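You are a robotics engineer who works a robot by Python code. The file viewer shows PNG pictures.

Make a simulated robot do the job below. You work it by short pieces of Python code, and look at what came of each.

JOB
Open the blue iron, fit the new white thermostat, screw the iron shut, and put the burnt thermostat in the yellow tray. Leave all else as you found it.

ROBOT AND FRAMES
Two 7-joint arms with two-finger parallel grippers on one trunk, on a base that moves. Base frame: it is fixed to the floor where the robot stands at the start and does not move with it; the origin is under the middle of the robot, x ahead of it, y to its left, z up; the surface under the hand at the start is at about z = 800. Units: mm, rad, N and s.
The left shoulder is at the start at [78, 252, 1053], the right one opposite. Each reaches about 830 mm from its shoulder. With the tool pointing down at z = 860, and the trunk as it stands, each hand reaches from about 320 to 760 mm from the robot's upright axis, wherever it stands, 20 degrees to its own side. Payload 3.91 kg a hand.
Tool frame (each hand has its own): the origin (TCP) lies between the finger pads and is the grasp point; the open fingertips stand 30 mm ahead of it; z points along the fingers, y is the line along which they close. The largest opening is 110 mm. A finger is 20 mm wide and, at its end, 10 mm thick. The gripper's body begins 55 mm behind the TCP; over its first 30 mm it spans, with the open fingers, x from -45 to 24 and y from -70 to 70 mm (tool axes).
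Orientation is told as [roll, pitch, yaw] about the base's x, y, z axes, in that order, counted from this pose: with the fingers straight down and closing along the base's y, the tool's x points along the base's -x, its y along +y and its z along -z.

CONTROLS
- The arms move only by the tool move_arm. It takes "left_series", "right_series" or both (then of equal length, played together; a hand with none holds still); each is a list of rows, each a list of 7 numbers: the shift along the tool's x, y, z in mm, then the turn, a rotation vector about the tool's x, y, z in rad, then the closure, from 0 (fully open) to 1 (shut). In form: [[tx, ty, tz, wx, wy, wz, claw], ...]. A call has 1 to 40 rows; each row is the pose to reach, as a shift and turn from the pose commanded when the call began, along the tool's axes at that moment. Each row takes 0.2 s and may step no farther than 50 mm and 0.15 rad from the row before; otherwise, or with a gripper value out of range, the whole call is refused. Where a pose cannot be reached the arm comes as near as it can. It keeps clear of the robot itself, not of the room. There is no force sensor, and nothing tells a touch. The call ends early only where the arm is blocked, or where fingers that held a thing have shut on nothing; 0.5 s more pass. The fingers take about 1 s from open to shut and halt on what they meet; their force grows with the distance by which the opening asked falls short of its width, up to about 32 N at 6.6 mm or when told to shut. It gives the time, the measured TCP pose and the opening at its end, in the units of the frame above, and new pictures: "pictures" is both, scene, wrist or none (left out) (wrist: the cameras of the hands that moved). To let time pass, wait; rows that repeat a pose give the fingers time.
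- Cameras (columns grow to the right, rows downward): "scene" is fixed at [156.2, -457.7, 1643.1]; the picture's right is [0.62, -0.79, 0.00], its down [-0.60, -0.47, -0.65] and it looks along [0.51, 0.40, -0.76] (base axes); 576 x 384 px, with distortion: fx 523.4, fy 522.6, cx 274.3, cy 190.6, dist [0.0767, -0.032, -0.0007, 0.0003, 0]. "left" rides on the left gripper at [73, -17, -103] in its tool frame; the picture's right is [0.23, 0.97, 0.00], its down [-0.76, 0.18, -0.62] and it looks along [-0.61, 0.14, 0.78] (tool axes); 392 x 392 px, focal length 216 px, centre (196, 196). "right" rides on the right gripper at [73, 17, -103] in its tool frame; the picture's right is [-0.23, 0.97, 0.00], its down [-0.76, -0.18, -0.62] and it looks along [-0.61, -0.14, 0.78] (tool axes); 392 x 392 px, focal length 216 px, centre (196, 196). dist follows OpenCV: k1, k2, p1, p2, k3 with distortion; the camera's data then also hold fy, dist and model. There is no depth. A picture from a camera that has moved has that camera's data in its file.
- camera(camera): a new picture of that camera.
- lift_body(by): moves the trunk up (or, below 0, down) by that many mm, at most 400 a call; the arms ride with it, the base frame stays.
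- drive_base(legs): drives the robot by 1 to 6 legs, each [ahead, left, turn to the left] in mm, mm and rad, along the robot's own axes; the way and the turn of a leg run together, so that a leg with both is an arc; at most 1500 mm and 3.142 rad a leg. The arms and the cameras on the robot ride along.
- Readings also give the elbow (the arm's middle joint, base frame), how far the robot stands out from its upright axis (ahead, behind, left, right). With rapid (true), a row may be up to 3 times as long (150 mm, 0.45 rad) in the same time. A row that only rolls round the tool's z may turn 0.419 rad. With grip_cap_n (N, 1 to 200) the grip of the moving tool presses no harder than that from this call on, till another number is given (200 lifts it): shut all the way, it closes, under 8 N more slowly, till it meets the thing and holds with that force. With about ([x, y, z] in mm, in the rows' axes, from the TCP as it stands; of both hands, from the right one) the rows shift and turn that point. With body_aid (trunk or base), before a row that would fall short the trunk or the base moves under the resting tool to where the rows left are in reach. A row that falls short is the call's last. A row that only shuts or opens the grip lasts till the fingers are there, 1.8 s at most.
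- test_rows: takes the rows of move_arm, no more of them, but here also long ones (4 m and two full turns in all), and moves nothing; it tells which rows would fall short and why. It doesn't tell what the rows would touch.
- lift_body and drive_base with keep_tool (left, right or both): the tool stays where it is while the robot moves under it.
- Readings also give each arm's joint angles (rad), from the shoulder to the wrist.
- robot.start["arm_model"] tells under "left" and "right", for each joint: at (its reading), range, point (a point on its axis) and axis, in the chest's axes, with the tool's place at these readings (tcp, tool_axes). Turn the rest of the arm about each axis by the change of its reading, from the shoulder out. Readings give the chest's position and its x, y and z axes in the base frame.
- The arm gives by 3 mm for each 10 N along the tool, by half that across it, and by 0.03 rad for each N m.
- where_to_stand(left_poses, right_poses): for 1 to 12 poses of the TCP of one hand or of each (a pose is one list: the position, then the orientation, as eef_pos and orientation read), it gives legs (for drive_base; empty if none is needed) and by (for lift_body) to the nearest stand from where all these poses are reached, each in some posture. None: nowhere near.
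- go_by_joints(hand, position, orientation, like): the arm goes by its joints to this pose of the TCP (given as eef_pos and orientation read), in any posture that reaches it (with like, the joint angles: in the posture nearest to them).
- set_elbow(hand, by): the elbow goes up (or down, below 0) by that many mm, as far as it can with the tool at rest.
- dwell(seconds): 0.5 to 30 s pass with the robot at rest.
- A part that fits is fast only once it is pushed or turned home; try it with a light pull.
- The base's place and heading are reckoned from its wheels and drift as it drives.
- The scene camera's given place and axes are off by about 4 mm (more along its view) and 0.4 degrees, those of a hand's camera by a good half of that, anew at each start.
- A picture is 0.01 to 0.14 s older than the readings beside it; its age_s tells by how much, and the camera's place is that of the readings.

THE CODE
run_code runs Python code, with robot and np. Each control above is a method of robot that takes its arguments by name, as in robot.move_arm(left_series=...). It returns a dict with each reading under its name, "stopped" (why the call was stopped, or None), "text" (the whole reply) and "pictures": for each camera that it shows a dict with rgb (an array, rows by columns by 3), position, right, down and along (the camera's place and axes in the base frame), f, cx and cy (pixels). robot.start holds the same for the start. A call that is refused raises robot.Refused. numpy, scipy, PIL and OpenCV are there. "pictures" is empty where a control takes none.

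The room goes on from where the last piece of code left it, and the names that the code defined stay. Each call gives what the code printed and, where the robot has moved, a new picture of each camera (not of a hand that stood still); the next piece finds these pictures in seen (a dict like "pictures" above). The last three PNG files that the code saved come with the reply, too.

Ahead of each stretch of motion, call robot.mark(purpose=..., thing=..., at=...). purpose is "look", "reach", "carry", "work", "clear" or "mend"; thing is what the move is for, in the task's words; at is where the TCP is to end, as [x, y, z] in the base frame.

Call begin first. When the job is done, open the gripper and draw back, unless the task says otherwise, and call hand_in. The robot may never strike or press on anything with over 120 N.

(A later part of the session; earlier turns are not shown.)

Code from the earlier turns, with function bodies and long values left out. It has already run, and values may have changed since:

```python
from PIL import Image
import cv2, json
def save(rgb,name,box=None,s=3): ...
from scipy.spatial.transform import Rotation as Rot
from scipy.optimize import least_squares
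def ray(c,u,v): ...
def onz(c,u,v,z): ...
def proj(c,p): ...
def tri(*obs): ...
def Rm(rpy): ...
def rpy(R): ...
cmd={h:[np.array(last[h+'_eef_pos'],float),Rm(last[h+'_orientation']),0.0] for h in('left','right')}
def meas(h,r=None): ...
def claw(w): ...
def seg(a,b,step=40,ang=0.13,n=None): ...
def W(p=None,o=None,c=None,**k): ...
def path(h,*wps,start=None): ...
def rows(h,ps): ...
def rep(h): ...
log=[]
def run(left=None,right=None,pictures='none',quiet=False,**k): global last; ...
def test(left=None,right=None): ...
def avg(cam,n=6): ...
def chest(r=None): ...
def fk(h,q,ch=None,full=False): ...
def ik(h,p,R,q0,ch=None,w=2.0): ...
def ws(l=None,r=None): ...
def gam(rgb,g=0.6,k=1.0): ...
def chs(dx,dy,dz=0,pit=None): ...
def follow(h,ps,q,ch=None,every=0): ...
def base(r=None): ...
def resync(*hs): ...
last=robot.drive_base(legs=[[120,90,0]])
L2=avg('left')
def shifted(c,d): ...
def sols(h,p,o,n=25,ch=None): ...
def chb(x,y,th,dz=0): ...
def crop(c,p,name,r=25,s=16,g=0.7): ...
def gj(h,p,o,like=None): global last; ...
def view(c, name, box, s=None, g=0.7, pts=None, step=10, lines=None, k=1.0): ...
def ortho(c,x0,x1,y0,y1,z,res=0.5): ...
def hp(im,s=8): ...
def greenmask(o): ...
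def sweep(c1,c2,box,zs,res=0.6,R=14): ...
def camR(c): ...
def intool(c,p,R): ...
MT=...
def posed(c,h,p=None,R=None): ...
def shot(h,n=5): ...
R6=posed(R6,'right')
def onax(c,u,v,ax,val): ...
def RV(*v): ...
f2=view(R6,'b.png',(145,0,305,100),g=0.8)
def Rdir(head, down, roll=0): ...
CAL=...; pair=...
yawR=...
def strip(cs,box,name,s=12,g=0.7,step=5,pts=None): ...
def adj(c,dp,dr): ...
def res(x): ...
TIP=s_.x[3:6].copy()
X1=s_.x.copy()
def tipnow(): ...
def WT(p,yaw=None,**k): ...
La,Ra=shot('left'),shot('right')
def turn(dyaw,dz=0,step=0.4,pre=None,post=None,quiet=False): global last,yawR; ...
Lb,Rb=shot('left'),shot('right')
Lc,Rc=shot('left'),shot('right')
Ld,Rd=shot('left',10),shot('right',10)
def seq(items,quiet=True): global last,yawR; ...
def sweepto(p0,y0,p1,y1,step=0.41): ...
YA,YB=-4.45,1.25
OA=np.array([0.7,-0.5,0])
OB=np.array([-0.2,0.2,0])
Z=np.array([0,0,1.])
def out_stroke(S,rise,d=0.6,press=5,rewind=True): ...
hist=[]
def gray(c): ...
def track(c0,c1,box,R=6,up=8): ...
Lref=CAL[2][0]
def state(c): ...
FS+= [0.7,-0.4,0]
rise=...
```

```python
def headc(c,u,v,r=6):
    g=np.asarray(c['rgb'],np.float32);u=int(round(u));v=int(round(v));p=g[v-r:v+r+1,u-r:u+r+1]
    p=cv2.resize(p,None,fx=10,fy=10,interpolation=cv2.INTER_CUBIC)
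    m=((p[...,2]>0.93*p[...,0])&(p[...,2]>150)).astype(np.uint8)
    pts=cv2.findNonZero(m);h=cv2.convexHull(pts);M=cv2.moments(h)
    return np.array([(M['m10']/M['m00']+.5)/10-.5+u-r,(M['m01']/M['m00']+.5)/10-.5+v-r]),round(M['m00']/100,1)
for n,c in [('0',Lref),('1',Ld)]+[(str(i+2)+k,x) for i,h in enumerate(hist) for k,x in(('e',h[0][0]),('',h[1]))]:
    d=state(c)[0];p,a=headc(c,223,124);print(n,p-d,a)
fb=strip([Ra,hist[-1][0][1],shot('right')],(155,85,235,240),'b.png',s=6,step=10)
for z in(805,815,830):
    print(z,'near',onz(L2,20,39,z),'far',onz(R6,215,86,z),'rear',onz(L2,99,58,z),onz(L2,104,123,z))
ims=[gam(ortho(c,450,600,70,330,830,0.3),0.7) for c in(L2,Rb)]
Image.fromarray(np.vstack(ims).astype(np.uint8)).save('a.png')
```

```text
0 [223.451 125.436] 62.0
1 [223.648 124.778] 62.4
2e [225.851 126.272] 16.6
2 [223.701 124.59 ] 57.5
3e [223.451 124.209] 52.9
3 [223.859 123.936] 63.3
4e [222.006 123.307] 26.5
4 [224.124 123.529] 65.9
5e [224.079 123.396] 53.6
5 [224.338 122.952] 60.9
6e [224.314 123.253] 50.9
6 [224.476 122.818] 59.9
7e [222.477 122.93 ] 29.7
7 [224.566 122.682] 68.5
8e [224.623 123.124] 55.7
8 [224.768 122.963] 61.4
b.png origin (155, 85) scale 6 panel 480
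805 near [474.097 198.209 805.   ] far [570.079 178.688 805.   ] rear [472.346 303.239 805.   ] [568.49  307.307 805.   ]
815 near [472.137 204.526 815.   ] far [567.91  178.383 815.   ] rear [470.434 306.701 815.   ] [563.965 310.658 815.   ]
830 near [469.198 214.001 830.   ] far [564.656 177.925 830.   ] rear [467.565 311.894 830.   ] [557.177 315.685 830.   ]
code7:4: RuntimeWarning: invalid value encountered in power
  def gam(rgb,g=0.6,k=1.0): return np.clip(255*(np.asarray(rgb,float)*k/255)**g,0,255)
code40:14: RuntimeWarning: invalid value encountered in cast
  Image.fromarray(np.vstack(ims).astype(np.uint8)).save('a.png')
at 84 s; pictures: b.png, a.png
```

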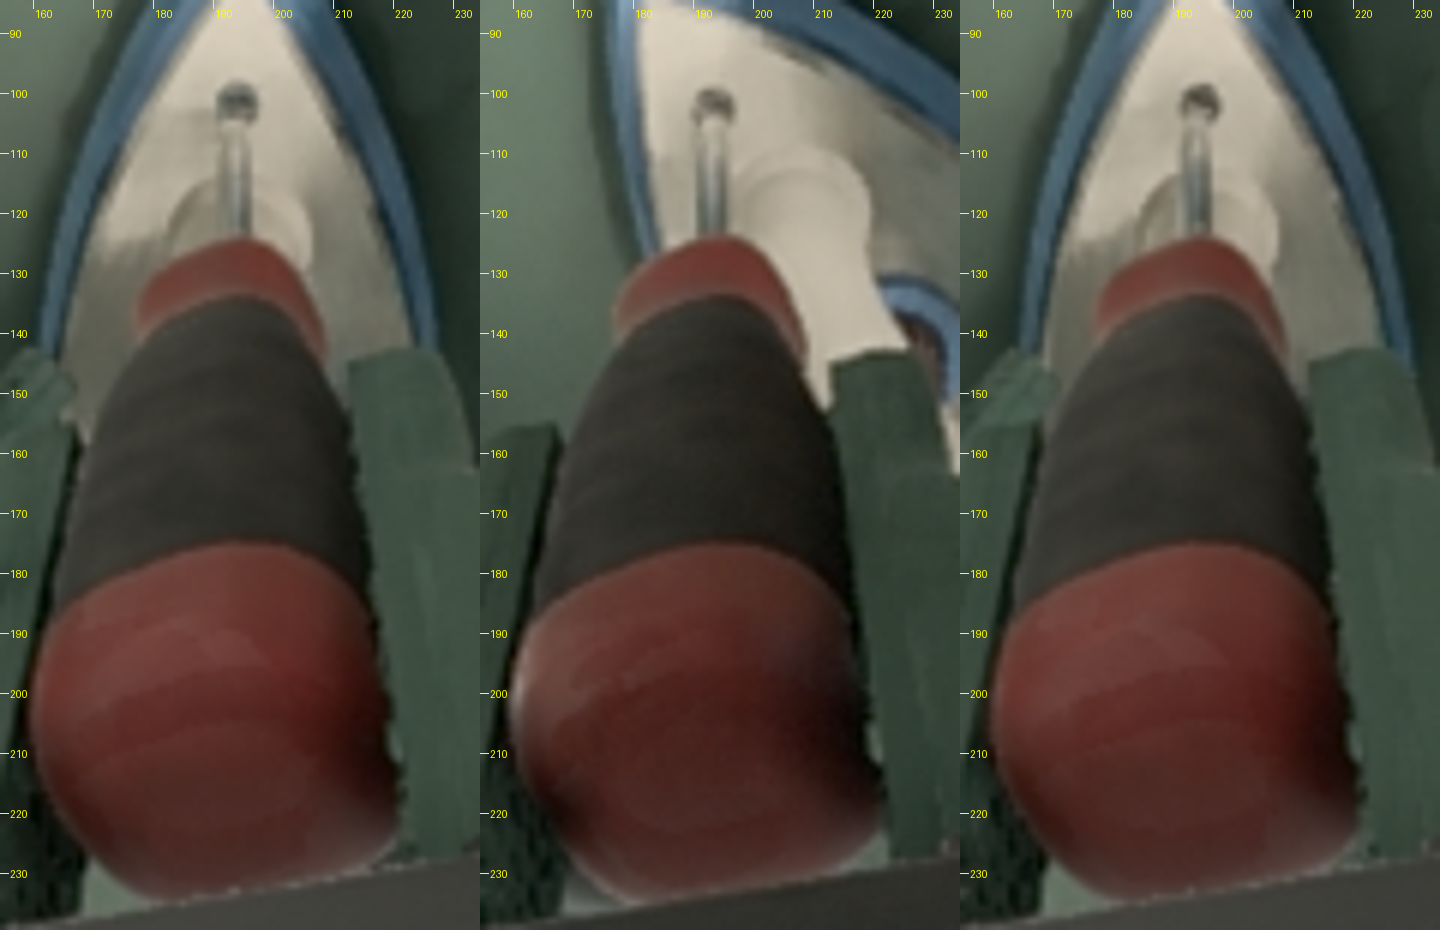

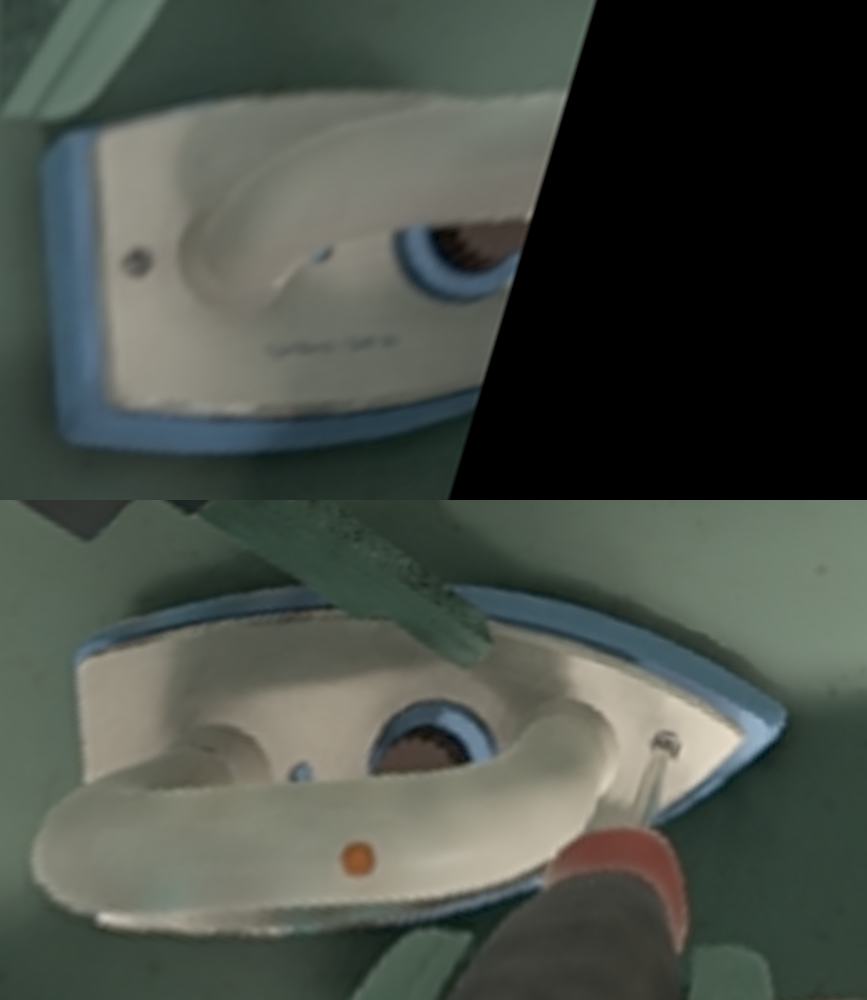

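```python
def gam(rgb,g=0.6,k=1.0): return np.clip(255*(np.clip(np.asarray(rgb,float),0,None)*k/255)**g,0,255)
pr=path('right',WT([528,126,880],n=2),WT([540,150,922],n=2),WT([551,190,922],n=2))
pl=path('left',W([643,214,880],Rdir(-2.6,0.5),n=5))
x=test(pl,pr)
print(tri((R6,*f2(436,352)),(CAL[0][1],178,43),(Rb,138.5,148)))
save(gam(CAL[0][1]['rgb']),'a.png',(0,0,200,240),4)
```

```text
every row is in reach
(array([520.889, 186.528, 912.352]), [4.1, 2.2, 2.8])
at 84 s; pictures: scene, a.png
```

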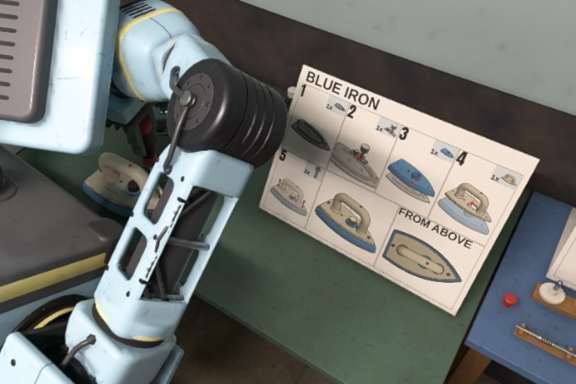

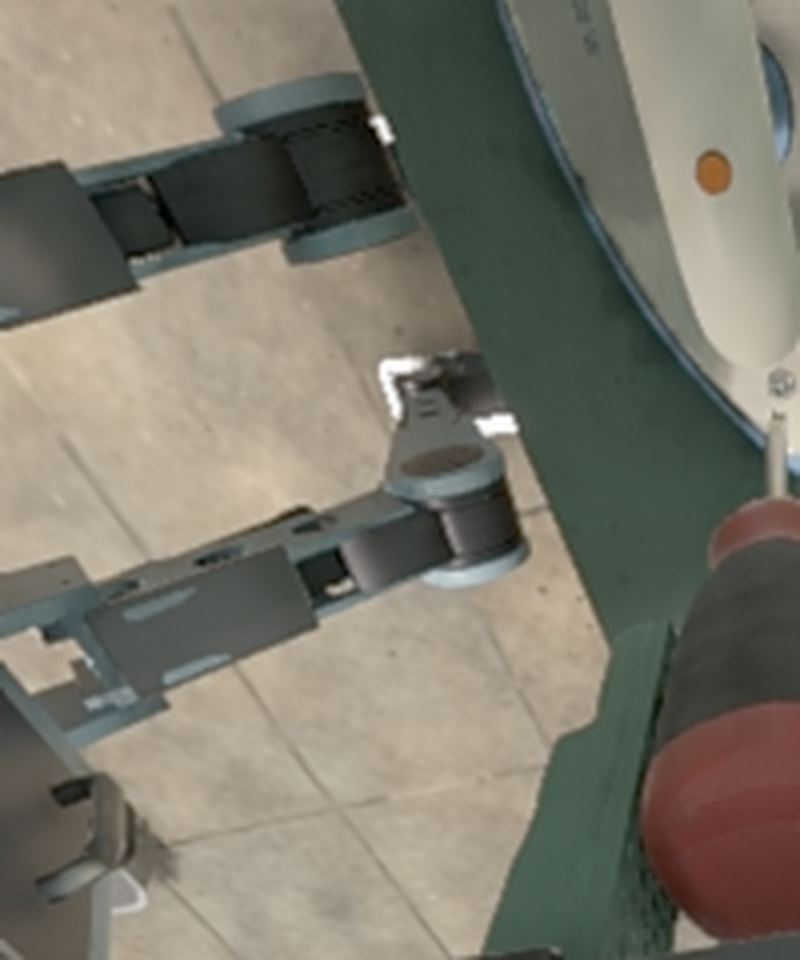

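```python
save(gam(CAL[2][1]['rgb']),'a.png',(232,0,392,220),4)
save(gam(CAL[2][0]['rgb']),'b.png',(212,0,392,180),5)
save(gam(CAL[1][1]['rgb']),'c.png',(0,0,392,260),3)
print('right knee',tri((CAL[0][1],470/4,520/4),(CAL[2][1],291,103)))
print('left knee',tri((CAL[0][1],335/4,165/4),(CAL[2][1],315,5)))
print('heel',onz(CAL[0][1],382/4,380/4,10),onz(CAL[2][1],305,70,10))
```

```text
right knee (array([419.705, 110.891, 865.35 ]), [3.3, 3.3])
left knee (array([1116.025,  172.687, 2526.424]), [16.2, 16.2])
heel [15.28   9.647 10.   ] [ 28.756 170.221  10.   ]
at 84 s; pictures: a.png, b.png, c.png
```

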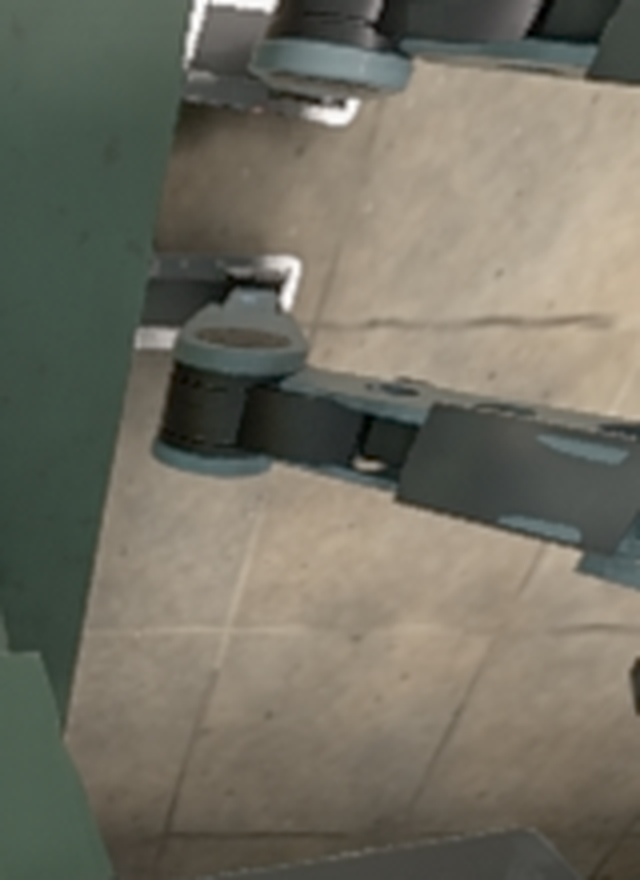

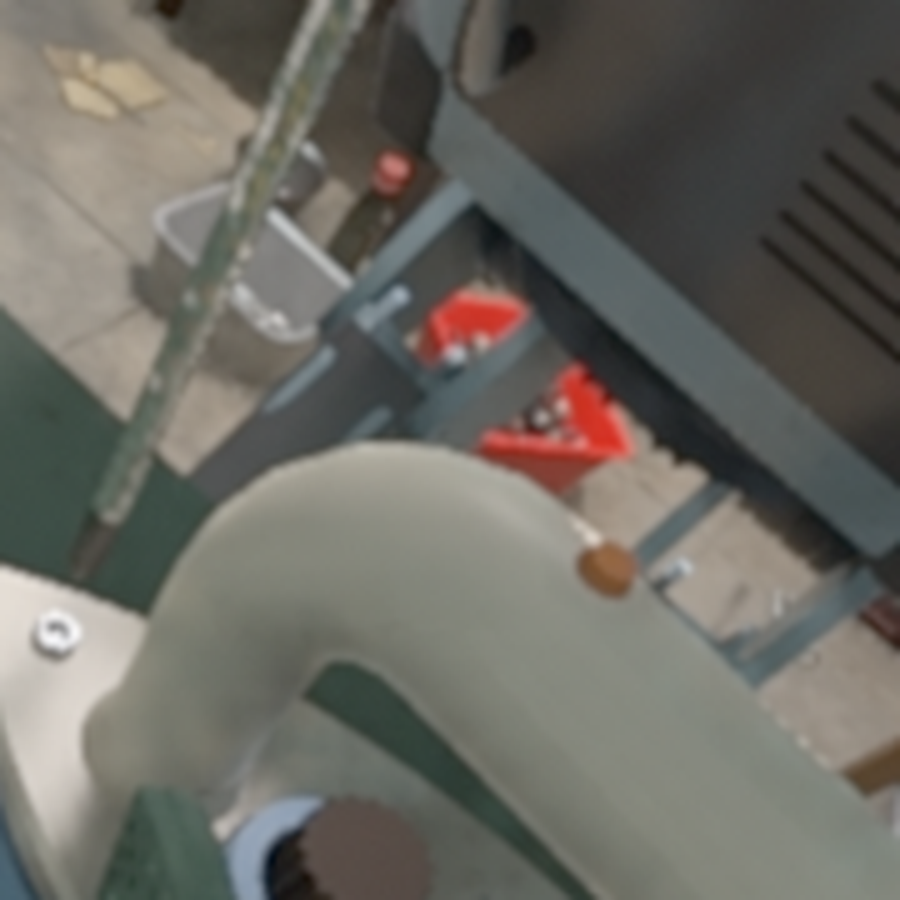

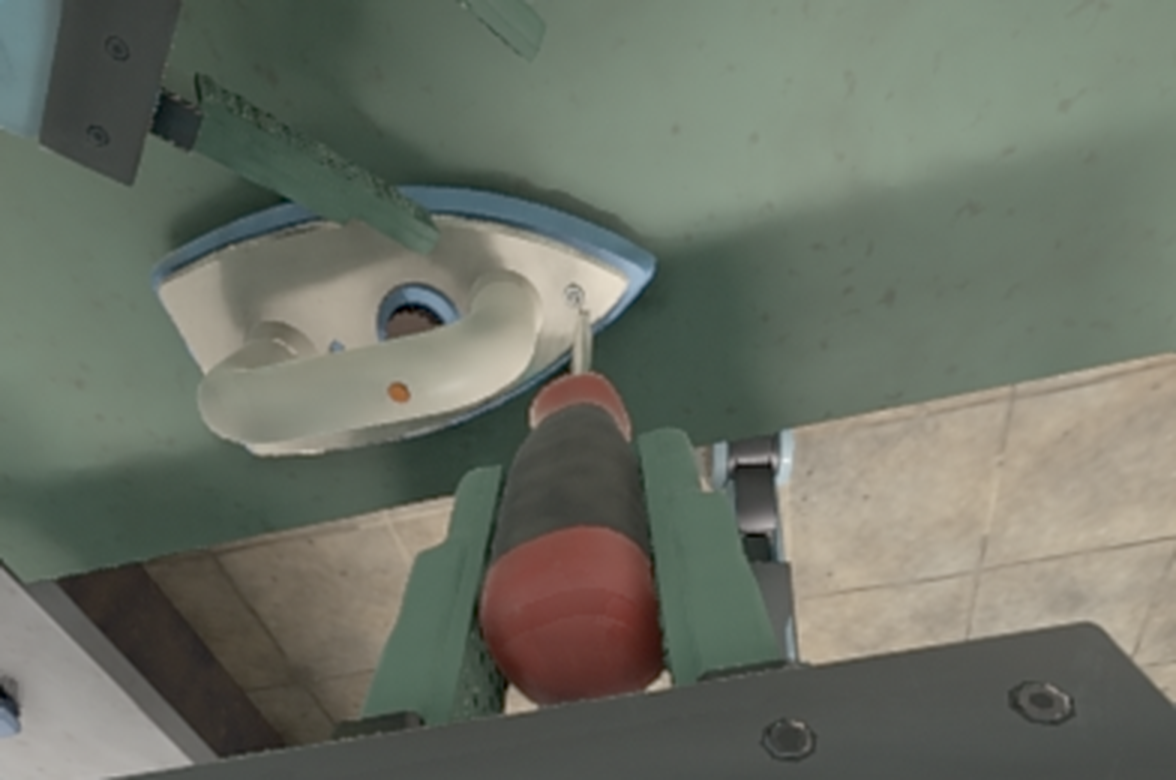

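```python
print('left knee',tri((CAL[0][1],335/4,165/4),(CAL[2][1],232+215/4,410/4)))
print('pelvis corner',tri((CAL[0][1],90/4,770/4),(CAL[2][0],212+450/5,120/5)))
pr=path('right',WT([528,126,885],n=2),WT([535,135,928],n=2),WT([551,190,930],n=2))
pl=path('left',W([643,214,880],Rdir(-2.6,0.5),n=5))
robot.mark(purpose='reach',thing='rear screw of the blue iron',at=[514,293,1105])
r=run(pl,pr)
b0=base()
def drive(legs,**k):
    global last
    b0=base();last=robot.drive_base(legs=legs,**k);b1=base()
    if last['stopped']: print('STOPPED',last['text'])
    print('base',b0,'->',b1)
    Rz=RV(0,0,b1[2]-b0[2])
    for h in cmd:
        if k.get('keep_tool') not in(h,'both'):
            cmd[h][0]=Rz@(cmd[h][0]-[b0[0],b0[1],0])+[b1[0],b1[1],0];cmd[h][1]=Rz@cmd[h][1]
        rep(h)
    return b1[2]-b0[2]
yawR+=drive([[0,0,0.25]])
L10,R10=shot('left'),shot('right')
```

```text
left knee (array([250.037, 208.763, 453.011]), [1.2, 1.2])
pelvis corner (array([108.91 , -34.491, 746.134]), [3.2, 3.2])
left pos [642.7 215.8 878.2] rpy [-0.003  1.072  0.535] w 55.9 | err [-0.3  1.8 -1.8] [-0.002  0.    -0.004] | q [1.838, 0.368, -1.206, 0.981, 2.232, -2.009, 1.367] elbow [510.1, 436.1, 966.9]
right pos [ 553.6  188.3 1105.9] rpy [0.002 0.001 1.829] w 28.9 | err [ 2.834 -0.307  0.275] [-0.001  0.002 -0.004] | q [2.672, -0.08, -1.47, 1.267, -1.075, 1.77, 2.738] elbow [485.2, -102.8, 1224.7]
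base [120.5  95.6  -0. ] -> [125.4    93.1     0.258]
left pos [596.5 341.6 879.2] rpy [-0.003  1.071  0.791] w 55.9 | err [-3.897  0.704 -0.8  ] [-0.001 -0.001 -0.006] | q [1.838, 0.368, -1.204, 0.983, 2.234, -2.007, 1.368] elbow [408.3, 523.6, 966.4]
right pos [ 516.1  293.2 1106.7] rpy [0.    0.001 2.084] w 28.9 | err [-1.594  0.39   1.075] [-0.001 -0.    -0.007] | q [2.672, -0.08, -1.468, 1.267, -1.075, 1.77, 2.738] elbow [521.4, -6.0, 1221.2]
at 88 s; pictures: scene, right, left
```

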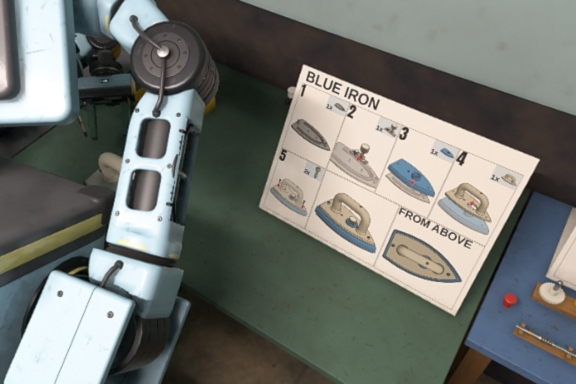

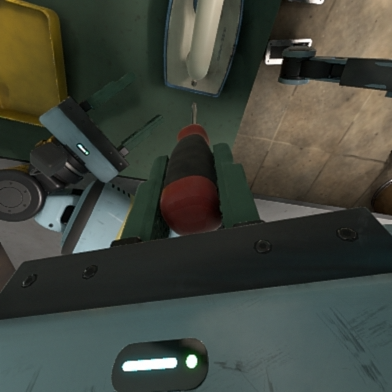

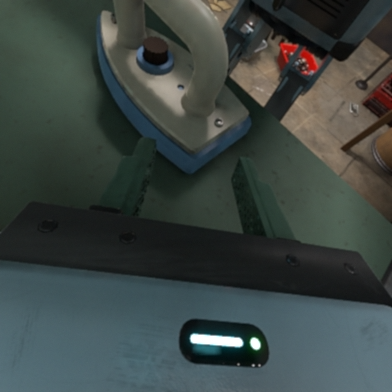

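```python
for h in cmd: cmd[h][0]=cmd[h][0]+[-3.8,0.3,0]
_,_,dpR,drR,dpL,drL=X1[:18].reshape(6,3)
MT0={h:[MT[h][0].copy(),MT[h][1].copy()] for h in MT}
MT['right']=[MT0['right'][0]+dpR,RV(*drR)@MT0['right'][1]]
MT['left']=[MT0['left'][0]+dpL,RV(*drL)@MT0['left'][1]]
L10,R10=posed(L10,'left'),posed(R10,'right')
fa=view(L10,'a.png',(195,98,245,148),step=5,g=1)
RS=onz(L10,219.3,121.8,838.7);print(RS,np.linalg.norm(RS-FS),tipnow(),yawR)
```

```text
a.png origin (195, 98) scale 20
[514.892 291.377 838.7  ] 164.67722881190053 [513.765 294.516 930.   ] -4.192
at 88 s; pictures: a.png
```

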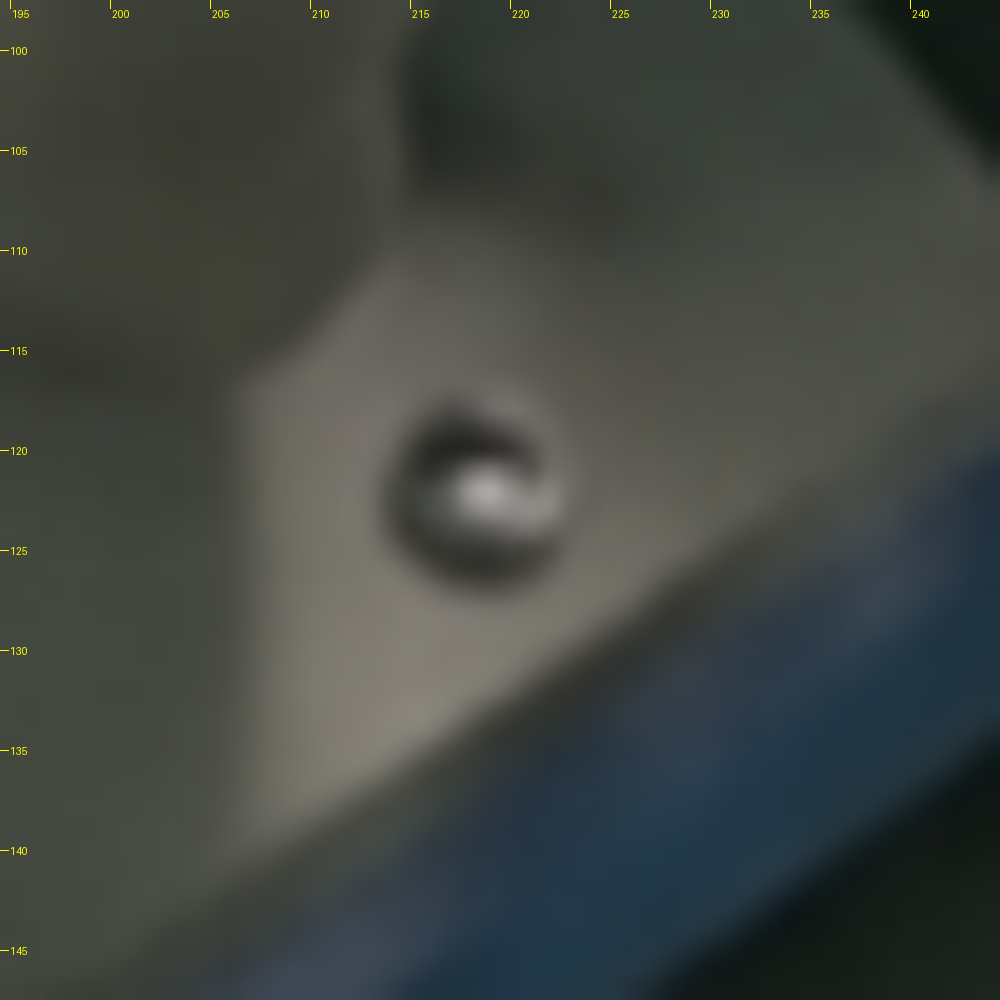

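```python
RS=onz(L10,218.8,120.9,838.7);print(RS)
robot.mark(purpose='reach',thing='rear screw of the blue iron',at=(RS+Z*183).tolist())
r=run(right=path('right',WT(RS+[0,2,40],n=2),WT(RS+[0,0,8],n=2)))
L11,R11=shot('left'),shot('right')
fa,fb=pair(L11,R11,RS,r=25,pts=[RS,tipnow(),tipnow()+Z*16])
```

```text
[514.639 290.311 838.7  ]
right pos [ 515.8  289.  1024.9] rpy [0.    0.001 2.086] w 28.9 | err [1.032 0.096 2.575] [-0.001 -0.    -0.005] | q [2.559, -0.031, -1.552, 1.457, -1.159, 1.623, 2.817] elbow [547.7, -17.3, 1185.3]
a.png origin (193, 87) scale 20
b.png origin (168, 75) scale 20
at 89 s; pictures: scene, right, a.png, b.png
```

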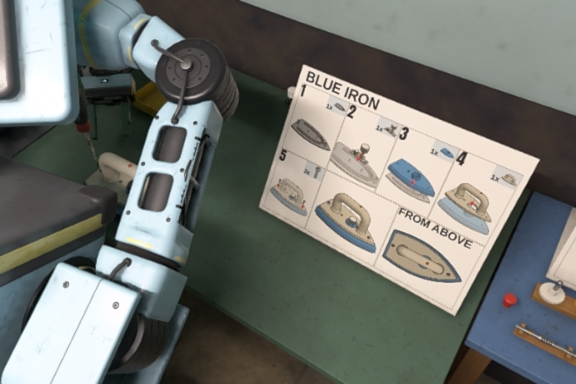

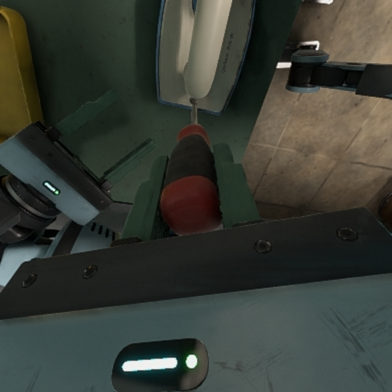

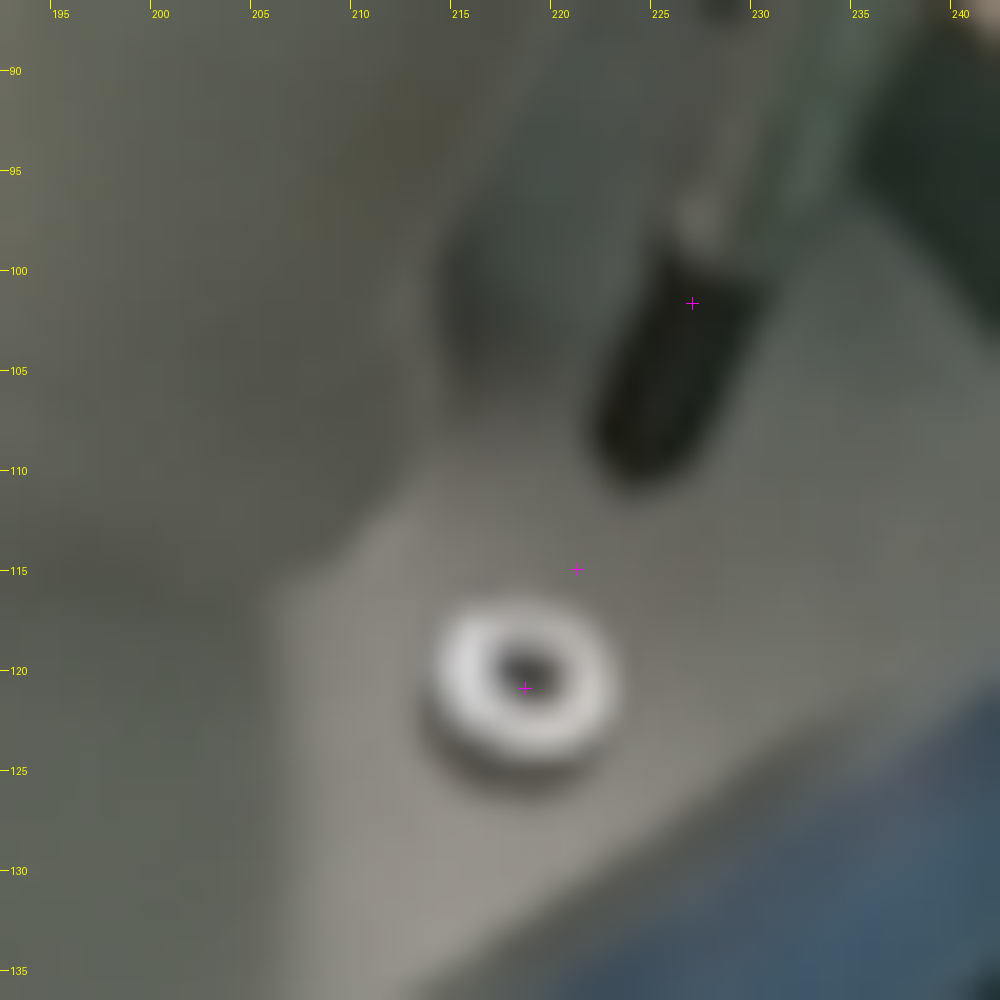

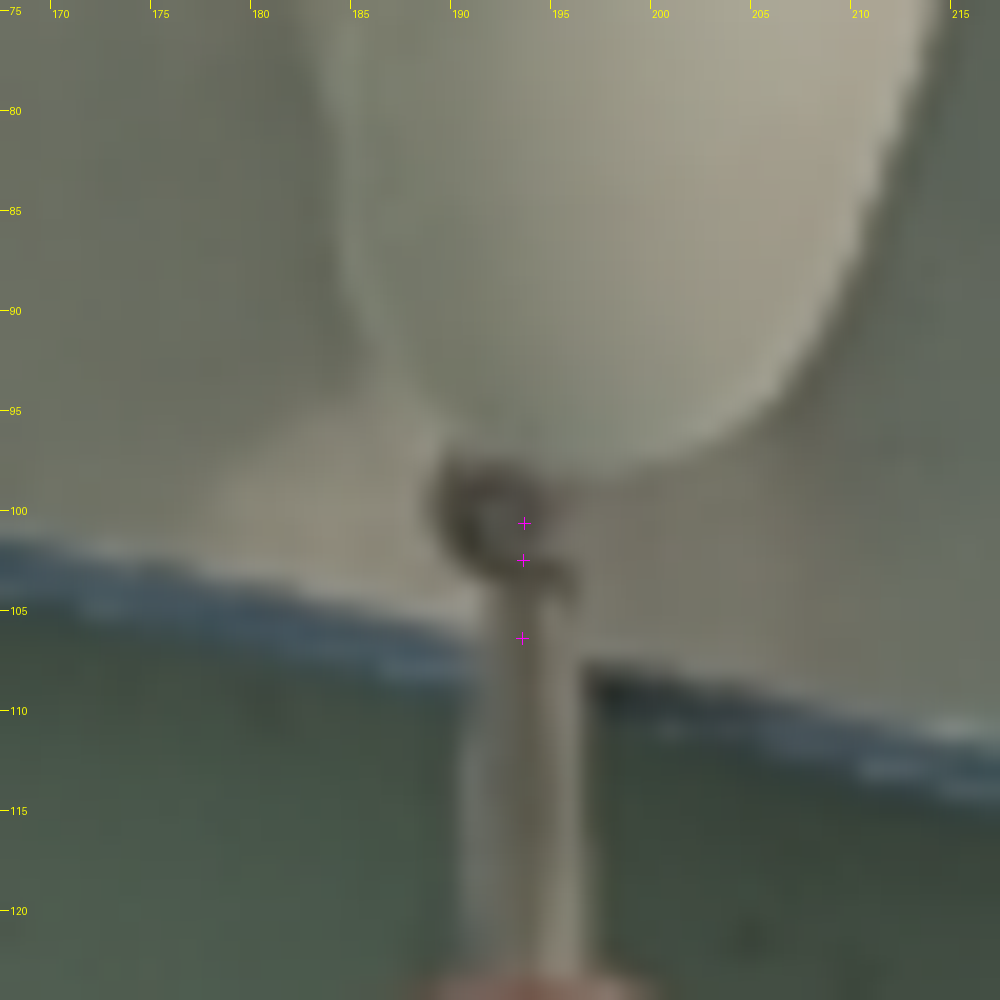

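```python
def rel(L,R,dl,dr):
    t=tipnow()
    s=least_squares(lambda d:np.r_[proj(L,t+d)-proj(L,t)-dl,proj(R,t+d)-proj(R,t)-dr],np.zeros(3));print('rel',s.x,s.fun);return s.x
d=rel(L11,R11,np.array([218.9-224.1,120.4-110.9]),np.array([192.2-193.9,100.3-102.7]))
RS=tipnow()+d;print(RS)
if abs(d[2]+11)<4:
    r=run(right=path('right',WT(RS+Z*4,n=2),WT(RS-Z*2,n=2)))
    La2,Ra2=shot('left'),shot('right')
    fa=strip([L11,La2],(200,90,245,135),'a.png',s=14)
    fb=strip([R11,Ra2],(178,82,212,118),'b.png',s=14)
```

```text
rel [  2.325   0.553 -11.18 ] [ 0.228  0.023 -0.141 -0.242]
[516.964 290.864 835.52 ]
right pos [ 517.6  289.9 1012.4] rpy [ 0.002 -0.001  2.086] w 28.9 | err [0.507 0.443 3.255] [-0.     0.002 -0.005] | q [2.538, -0.026, -1.567, 1.471, -1.175, 1.6, 2.817] elbow [548.2, -18.0, 1182.1]
a.png origin (200, 90) scale 14 panel 630
b.png origin (178, 82) scale 14 panel 476
at 91 s; pictures: scene, right, a.png, b.png
```

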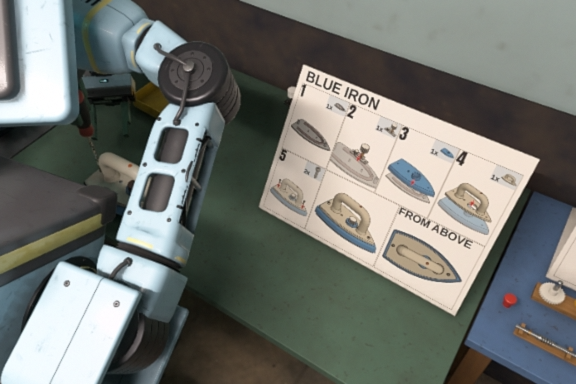

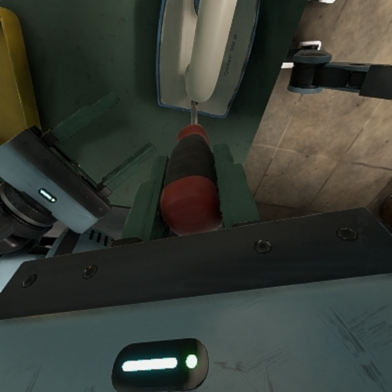

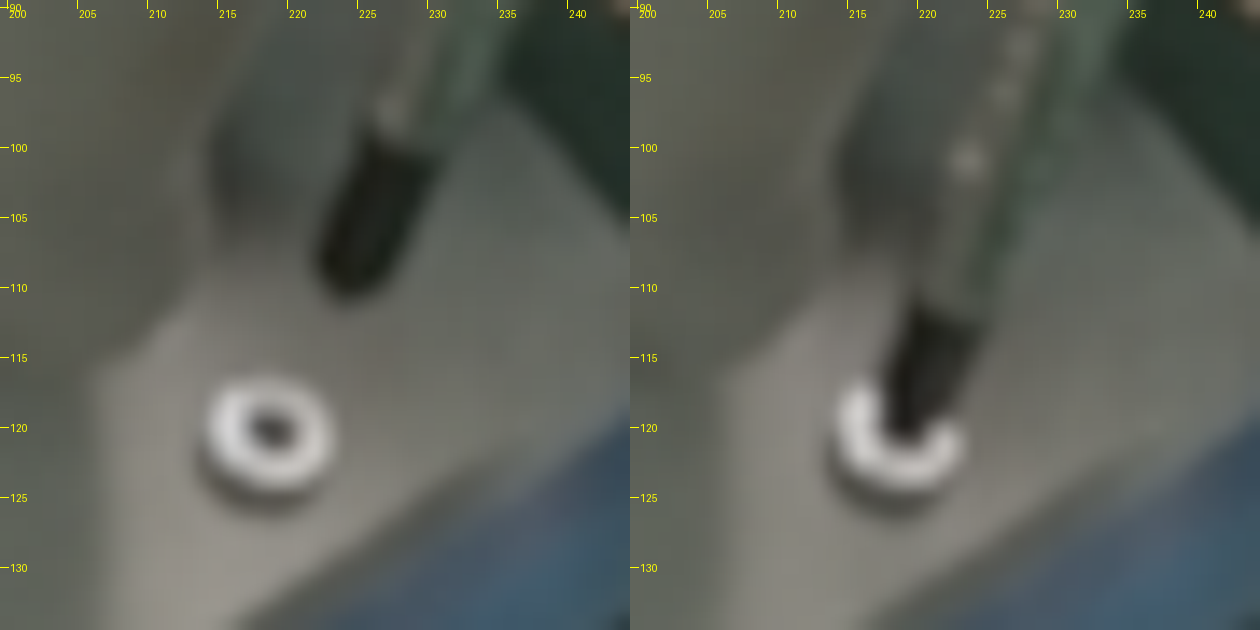

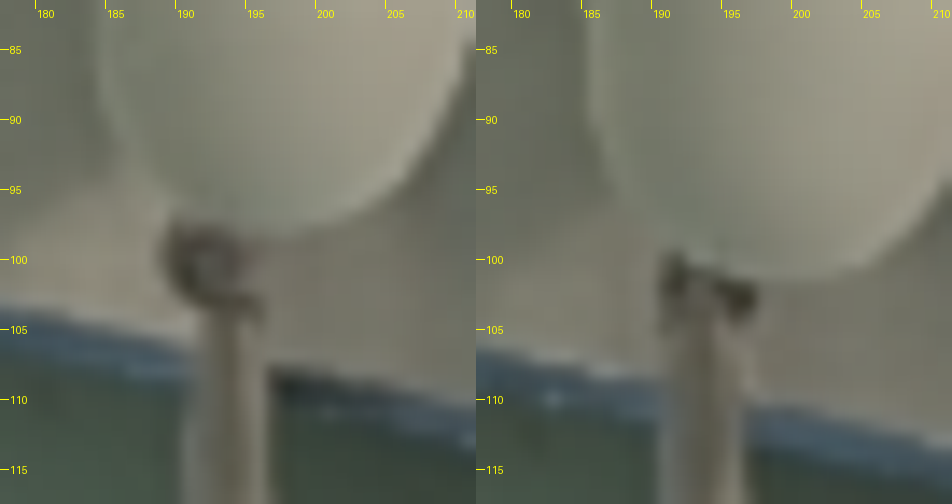

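```python
robot.mark(purpose='work',thing='rear screw of the blue iron',at=cmd['right'][0].tolist())
YA,YB=-4.17,1.42;OA=np.zeros(3);OB=np.array([-0.5,0.4,0])
def out_stroke(S,rise,d=0.6,press=4.5,rewind=True,seated=False):
    a=S+OA+Z*(rise-press);b=S+OB+Z*(rise+d-press)
    it=([] if seated else [(S+OA+Z*(rise+1),yawR)])+[(a,yawR)]+sweepto(a,yawR,b,YB)
    seq(it);c=(shot('left',3),shot('right',2))
    if rewind:
        u=S+OB+Z*(rise+d+3.5)
        seq([(u,YB)]+sweepto(u,YB,S+OA+Z*(rise+d+3.5),YA))
    return c
def state2(c):
    d,q=track(L11,c,(226,100,256,140));d2,_=track(L11,c,(135,35,175,78),R=12)
    try: p,a=headc(c,219.5+d[0],119.5+d[1])
    except Exception: p,a=np.zeros(2),0
    return d,d2,p-d,a
print(state2(L11))
hist2=[];rise=0
for i in range(3):
    c=out_stroke(RS,rise,seated=(i==0));rise+=0.6;hist2.append((c,shot('left')))
    s=state2(hist2[-1][1]);print(s)
    if last['stopped'] or np.linalg.norm(s[0])>1.3 or np.linalg.norm(s[1])>6: break
fa=strip([L11]+[h[1] for h in hist2],(200,95,240,135),'a.png',s=10,g=0.8)
fb=strip([La2]+[h[0][0] for h in hist2],(200,95,240,135),'b.png',s=10,g=0.8)
```

```text
(array([0., 0.]), array([0., 0.]), array([218.644, 120.644]), 34.1)
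yaw 1.42 tip [516.464 291.264 831.62 ] err [1.31  1.618 3.055] [-0.007  0.002 -0.01 ] q7 -2.738 w 28.9 t 94.0
yaw -4.17 tip [516.964 290.864 839.62 ] err [1.076 1.24  1.455] [ 0.002 -0.003 -0.008] q7 2.548 w 28.9 t 97.4
(array([-0.375,  0.25 ]), array([-0.125,  0.375]), array([216.434, 119.386]), 5.7)
yaw 1.42 tip [516.464 291.264 832.22 ] err [1.01  1.118 5.055] [-0.004  0.004 -0.006] q7 -2.733 w 28.9 t 101.1
yaw -4.17 tip [516.964 290.864 840.22 ] err [ 1.476  0.64  -0.845] [-0.003 -0.002 -0.004] q7 2.567 w 28.9 t 104.6
(array([-0.5  ,  0.125]), array([-0.25,  0.25]), array([217.192, 120.267]), 5.2)
yaw 1.42 tip [516.464 291.264 832.82 ] err [0.31  0.418 5.055] [-0.006 -0.001 -0.007] q7 -2.738 w 28.9 t 108.3
yaw -4.17 tip [516.964 290.864 840.82 ] err [1.176 0.64  1.255] [ 0.001 -0.003 -0.002] q7 2.557 w 28.9 t 111.9
(array([-0.5,  0.5]), array([-0.625,  0.375]), array([219.056, 119.496]), 28.8)
a.png origin (200, 95) scale 10 panel 400
b.png origin (200, 95) scale 10 panel 400
at 112 s; pictures: scene, right, a.png, b.png
```

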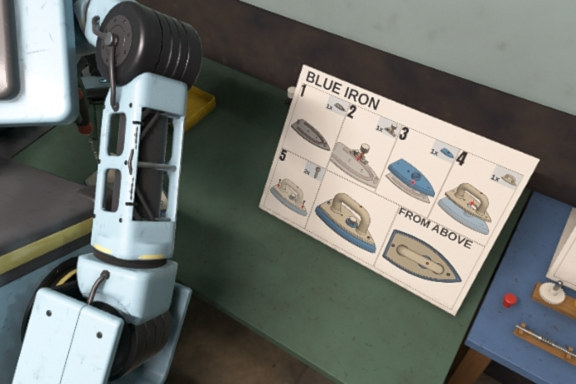

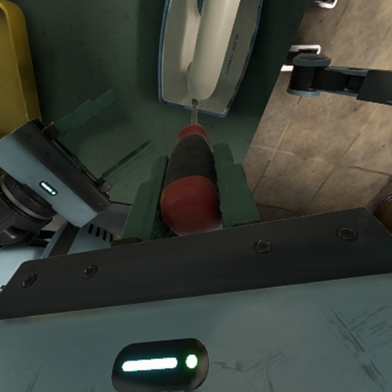

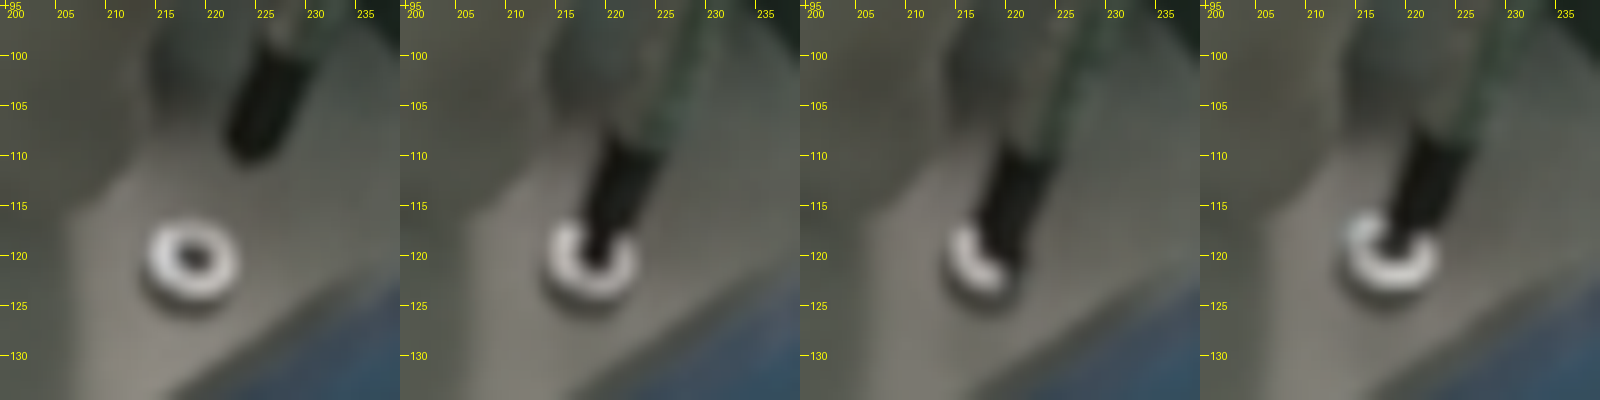

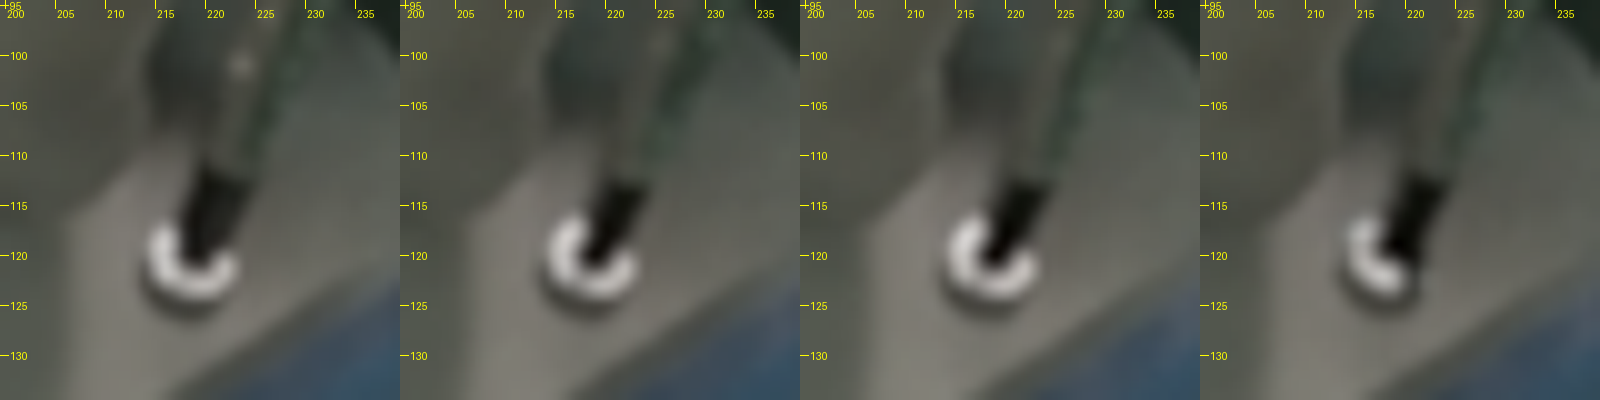

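```python
def out_stroke(S,rise,d=0.6,press=4.5,rewind=True,seated=False,lift=5.5):
    a=S+OA+Z*(rise-press);b=S+OB+Z*(rise+d-press)
    it=([] if seated else [(S+OA+Z*(rise+1),yawR)])+[(a,yawR)]+sweepto(a,yawR,b,YB)
    seq(it);c=(shot('left',3),shot('right',2))
    if rewind:
        u=S+OB+Z*(rise+d+lift)
        seq([(u,YB)]+sweepto(u,YB,S+OA+Z*(rise+d+lift),YA))
    return c
RS+=[0.3,0.1,0.8];rise=1.5
for i in range(3):
    c=out_stroke(RS,rise);rise+=0.6;hist2.append((c,shot('left')))
    s=state2(hist2[-1][1]);print(s)
    if last['stopped'] or np.linalg.norm(s[0])>2 or np.linalg.norm(s[1])>6: break
fa=strip([L11]+[h[1] for h in hist2[-3:]],(200,95,240,135),'a.png',s=10,g=0.8)
fb=strip([La2]+[h[0][0] for h in hist2[-3:]],(200,95,240,135),'b.png',s=10,g=0.8)
```

```text
yaw 1.42 tip [516.764 291.364 833.92 ] err [ 1.71  -0.382  3.855] [-0.007  0.002 -0.009] q7 -2.738 w 28.9 t 115.5
yaw -4.17 tip [517.264 290.964 843.92 ] err [0.476 1.54  0.755] [ 0.     0.    -0.008] q7 2.539 w 28.9 t 119.0
(array([-0.625,  0.625]), array([-0.75,  0.5 ]), array([219.085, 119.061]), 42.2)
yaw 1.42 tip [516.764 291.364 834.52 ] err [1.71  0.718 3.555] [-0.009  0.002 -0.004] q7 -2.744 w 28.9 t 122.7
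yaw -4.17 tip [517.264 290.964 844.52 ] err [ 1.476 -0.06   0.455] [ 0.002 -0.002 -0.002] q7 2.536 w 28.9 t 126.2
(array([-0.875,  0.625]), array([-0.875,  0.625]), array([219.707, 118.868]), 38.9)
yaw 1.42 tip [516.764 291.364 835.12 ] err [1.51  0.718 2.955] [-0.004 -0.001 -0.006] q7 -2.738 w 28.9 t 129.8
yaw -4.17 tip [517.264 290.964 845.12 ] err [1.076 1.14  1.855] [-0.002 -0.002 -0.005] q7 2.538 w 28.9 t 133.2
(array([-1.125,  1.   ]), array([-1.125,  0.5  ]), array([220.901, 119.057]), 19.4)
a.png origin (200, 95) scale 10 panel 400
b.png origin (200, 95) scale 10 panel 400
at 133 s; pictures: scene, right, a.png, b.png
```

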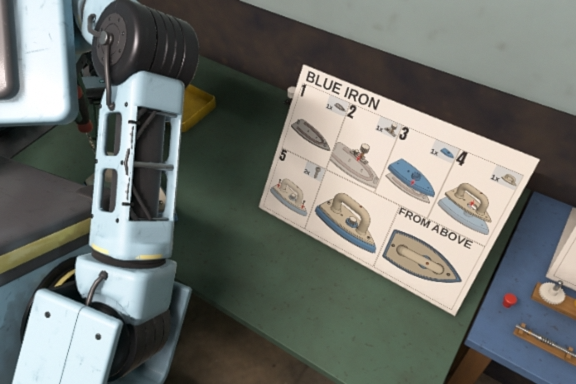

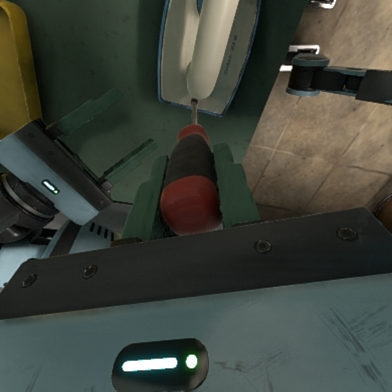

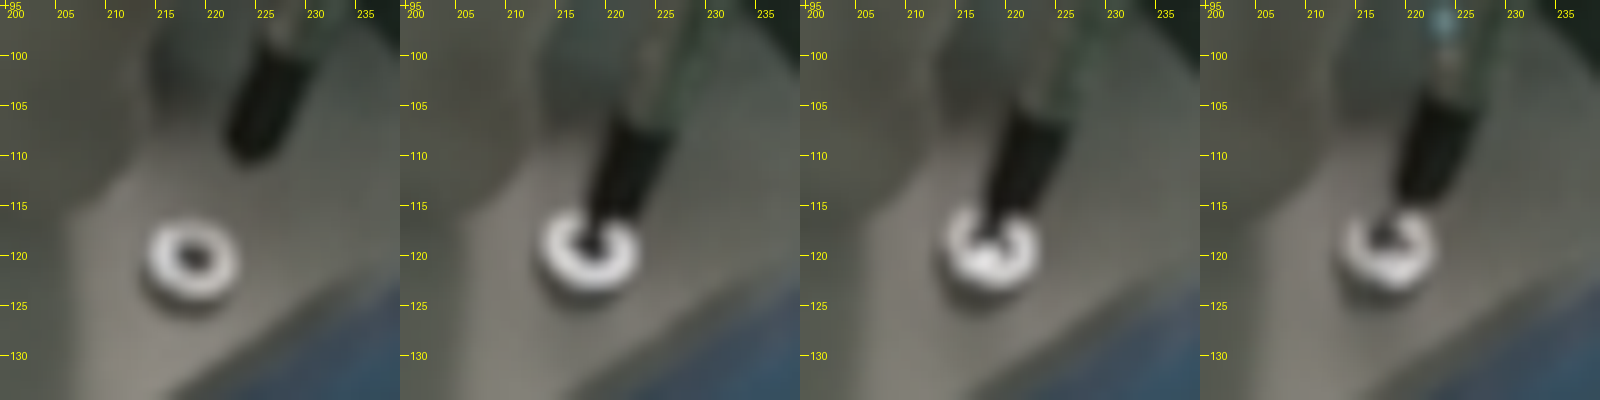

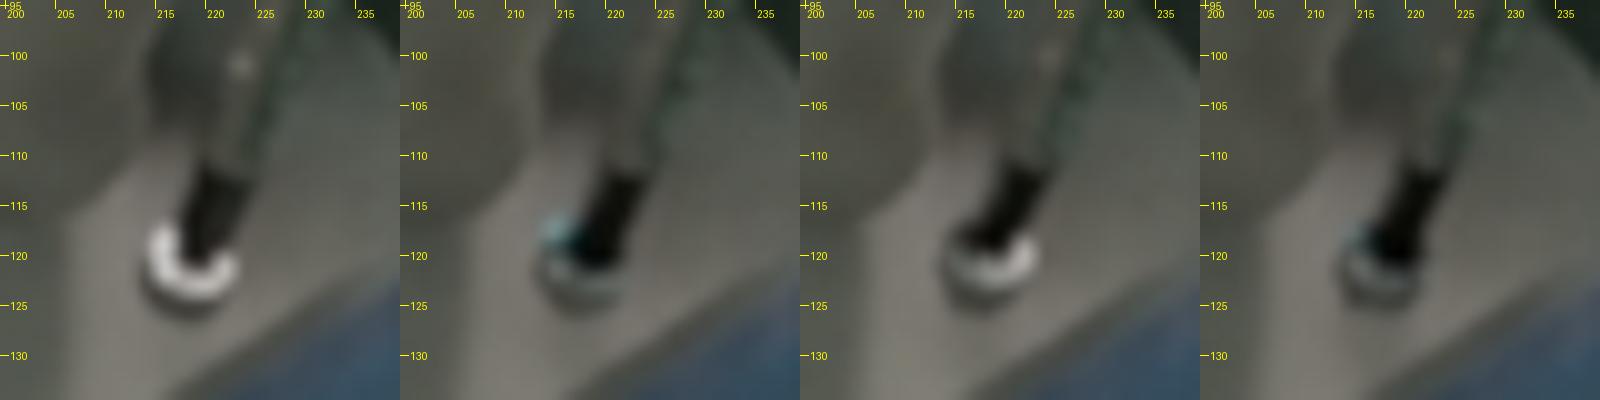

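```python
RS+=[0.5,0.0,0];rise=3.0
c=out_stroke(RS,rise,d=0.2,rewind=False)
robot.mark(purpose='clear',thing='rear screw of the blue iron',at=(RS+Z*270).tolist())
r=run(right=path('right',WT(RS+[0,0,12],n=1),WT(RS+[3,3,95],n=3)))
L12,R12=shot('left'),shot('right')
print(state2(L12))
fa=strip([L10,hist2[-1][1],c[0],L12],(200,95,240,135),'a.png',s=10,g=0.8)
fb=view(L12,'b.png',(80,0,270,190))
```

```text
yaw 1.42 tip [517.264 291.364 835.02 ] err [1.21  0.318 4.355] [-0.004 -0.002 -0.003] q7 -2.742 w 28.9 t 136.9
right pos [ 522.3  291.6 1110. ] rpy [-0.005  0.002  1.417] w 28.9 | err [ 2.31  -1.182  3.055] [-0.003 -0.005 -0.003] | q [2.567, -0.098, -1.319, 1.246, -1.223, 1.888, -2.848] elbow [533.6, 2.9, 1195.4]
(array([-1.125,  0.75 ]), array([-1.125,  0.625]), array([219.69 , 118.448]), 30.9)
a.png origin (200, 95) scale 10 panel 400
b.png origin (80, 0) scale 5
at 138 s; pictures: scene, right, a.png, b.png
```

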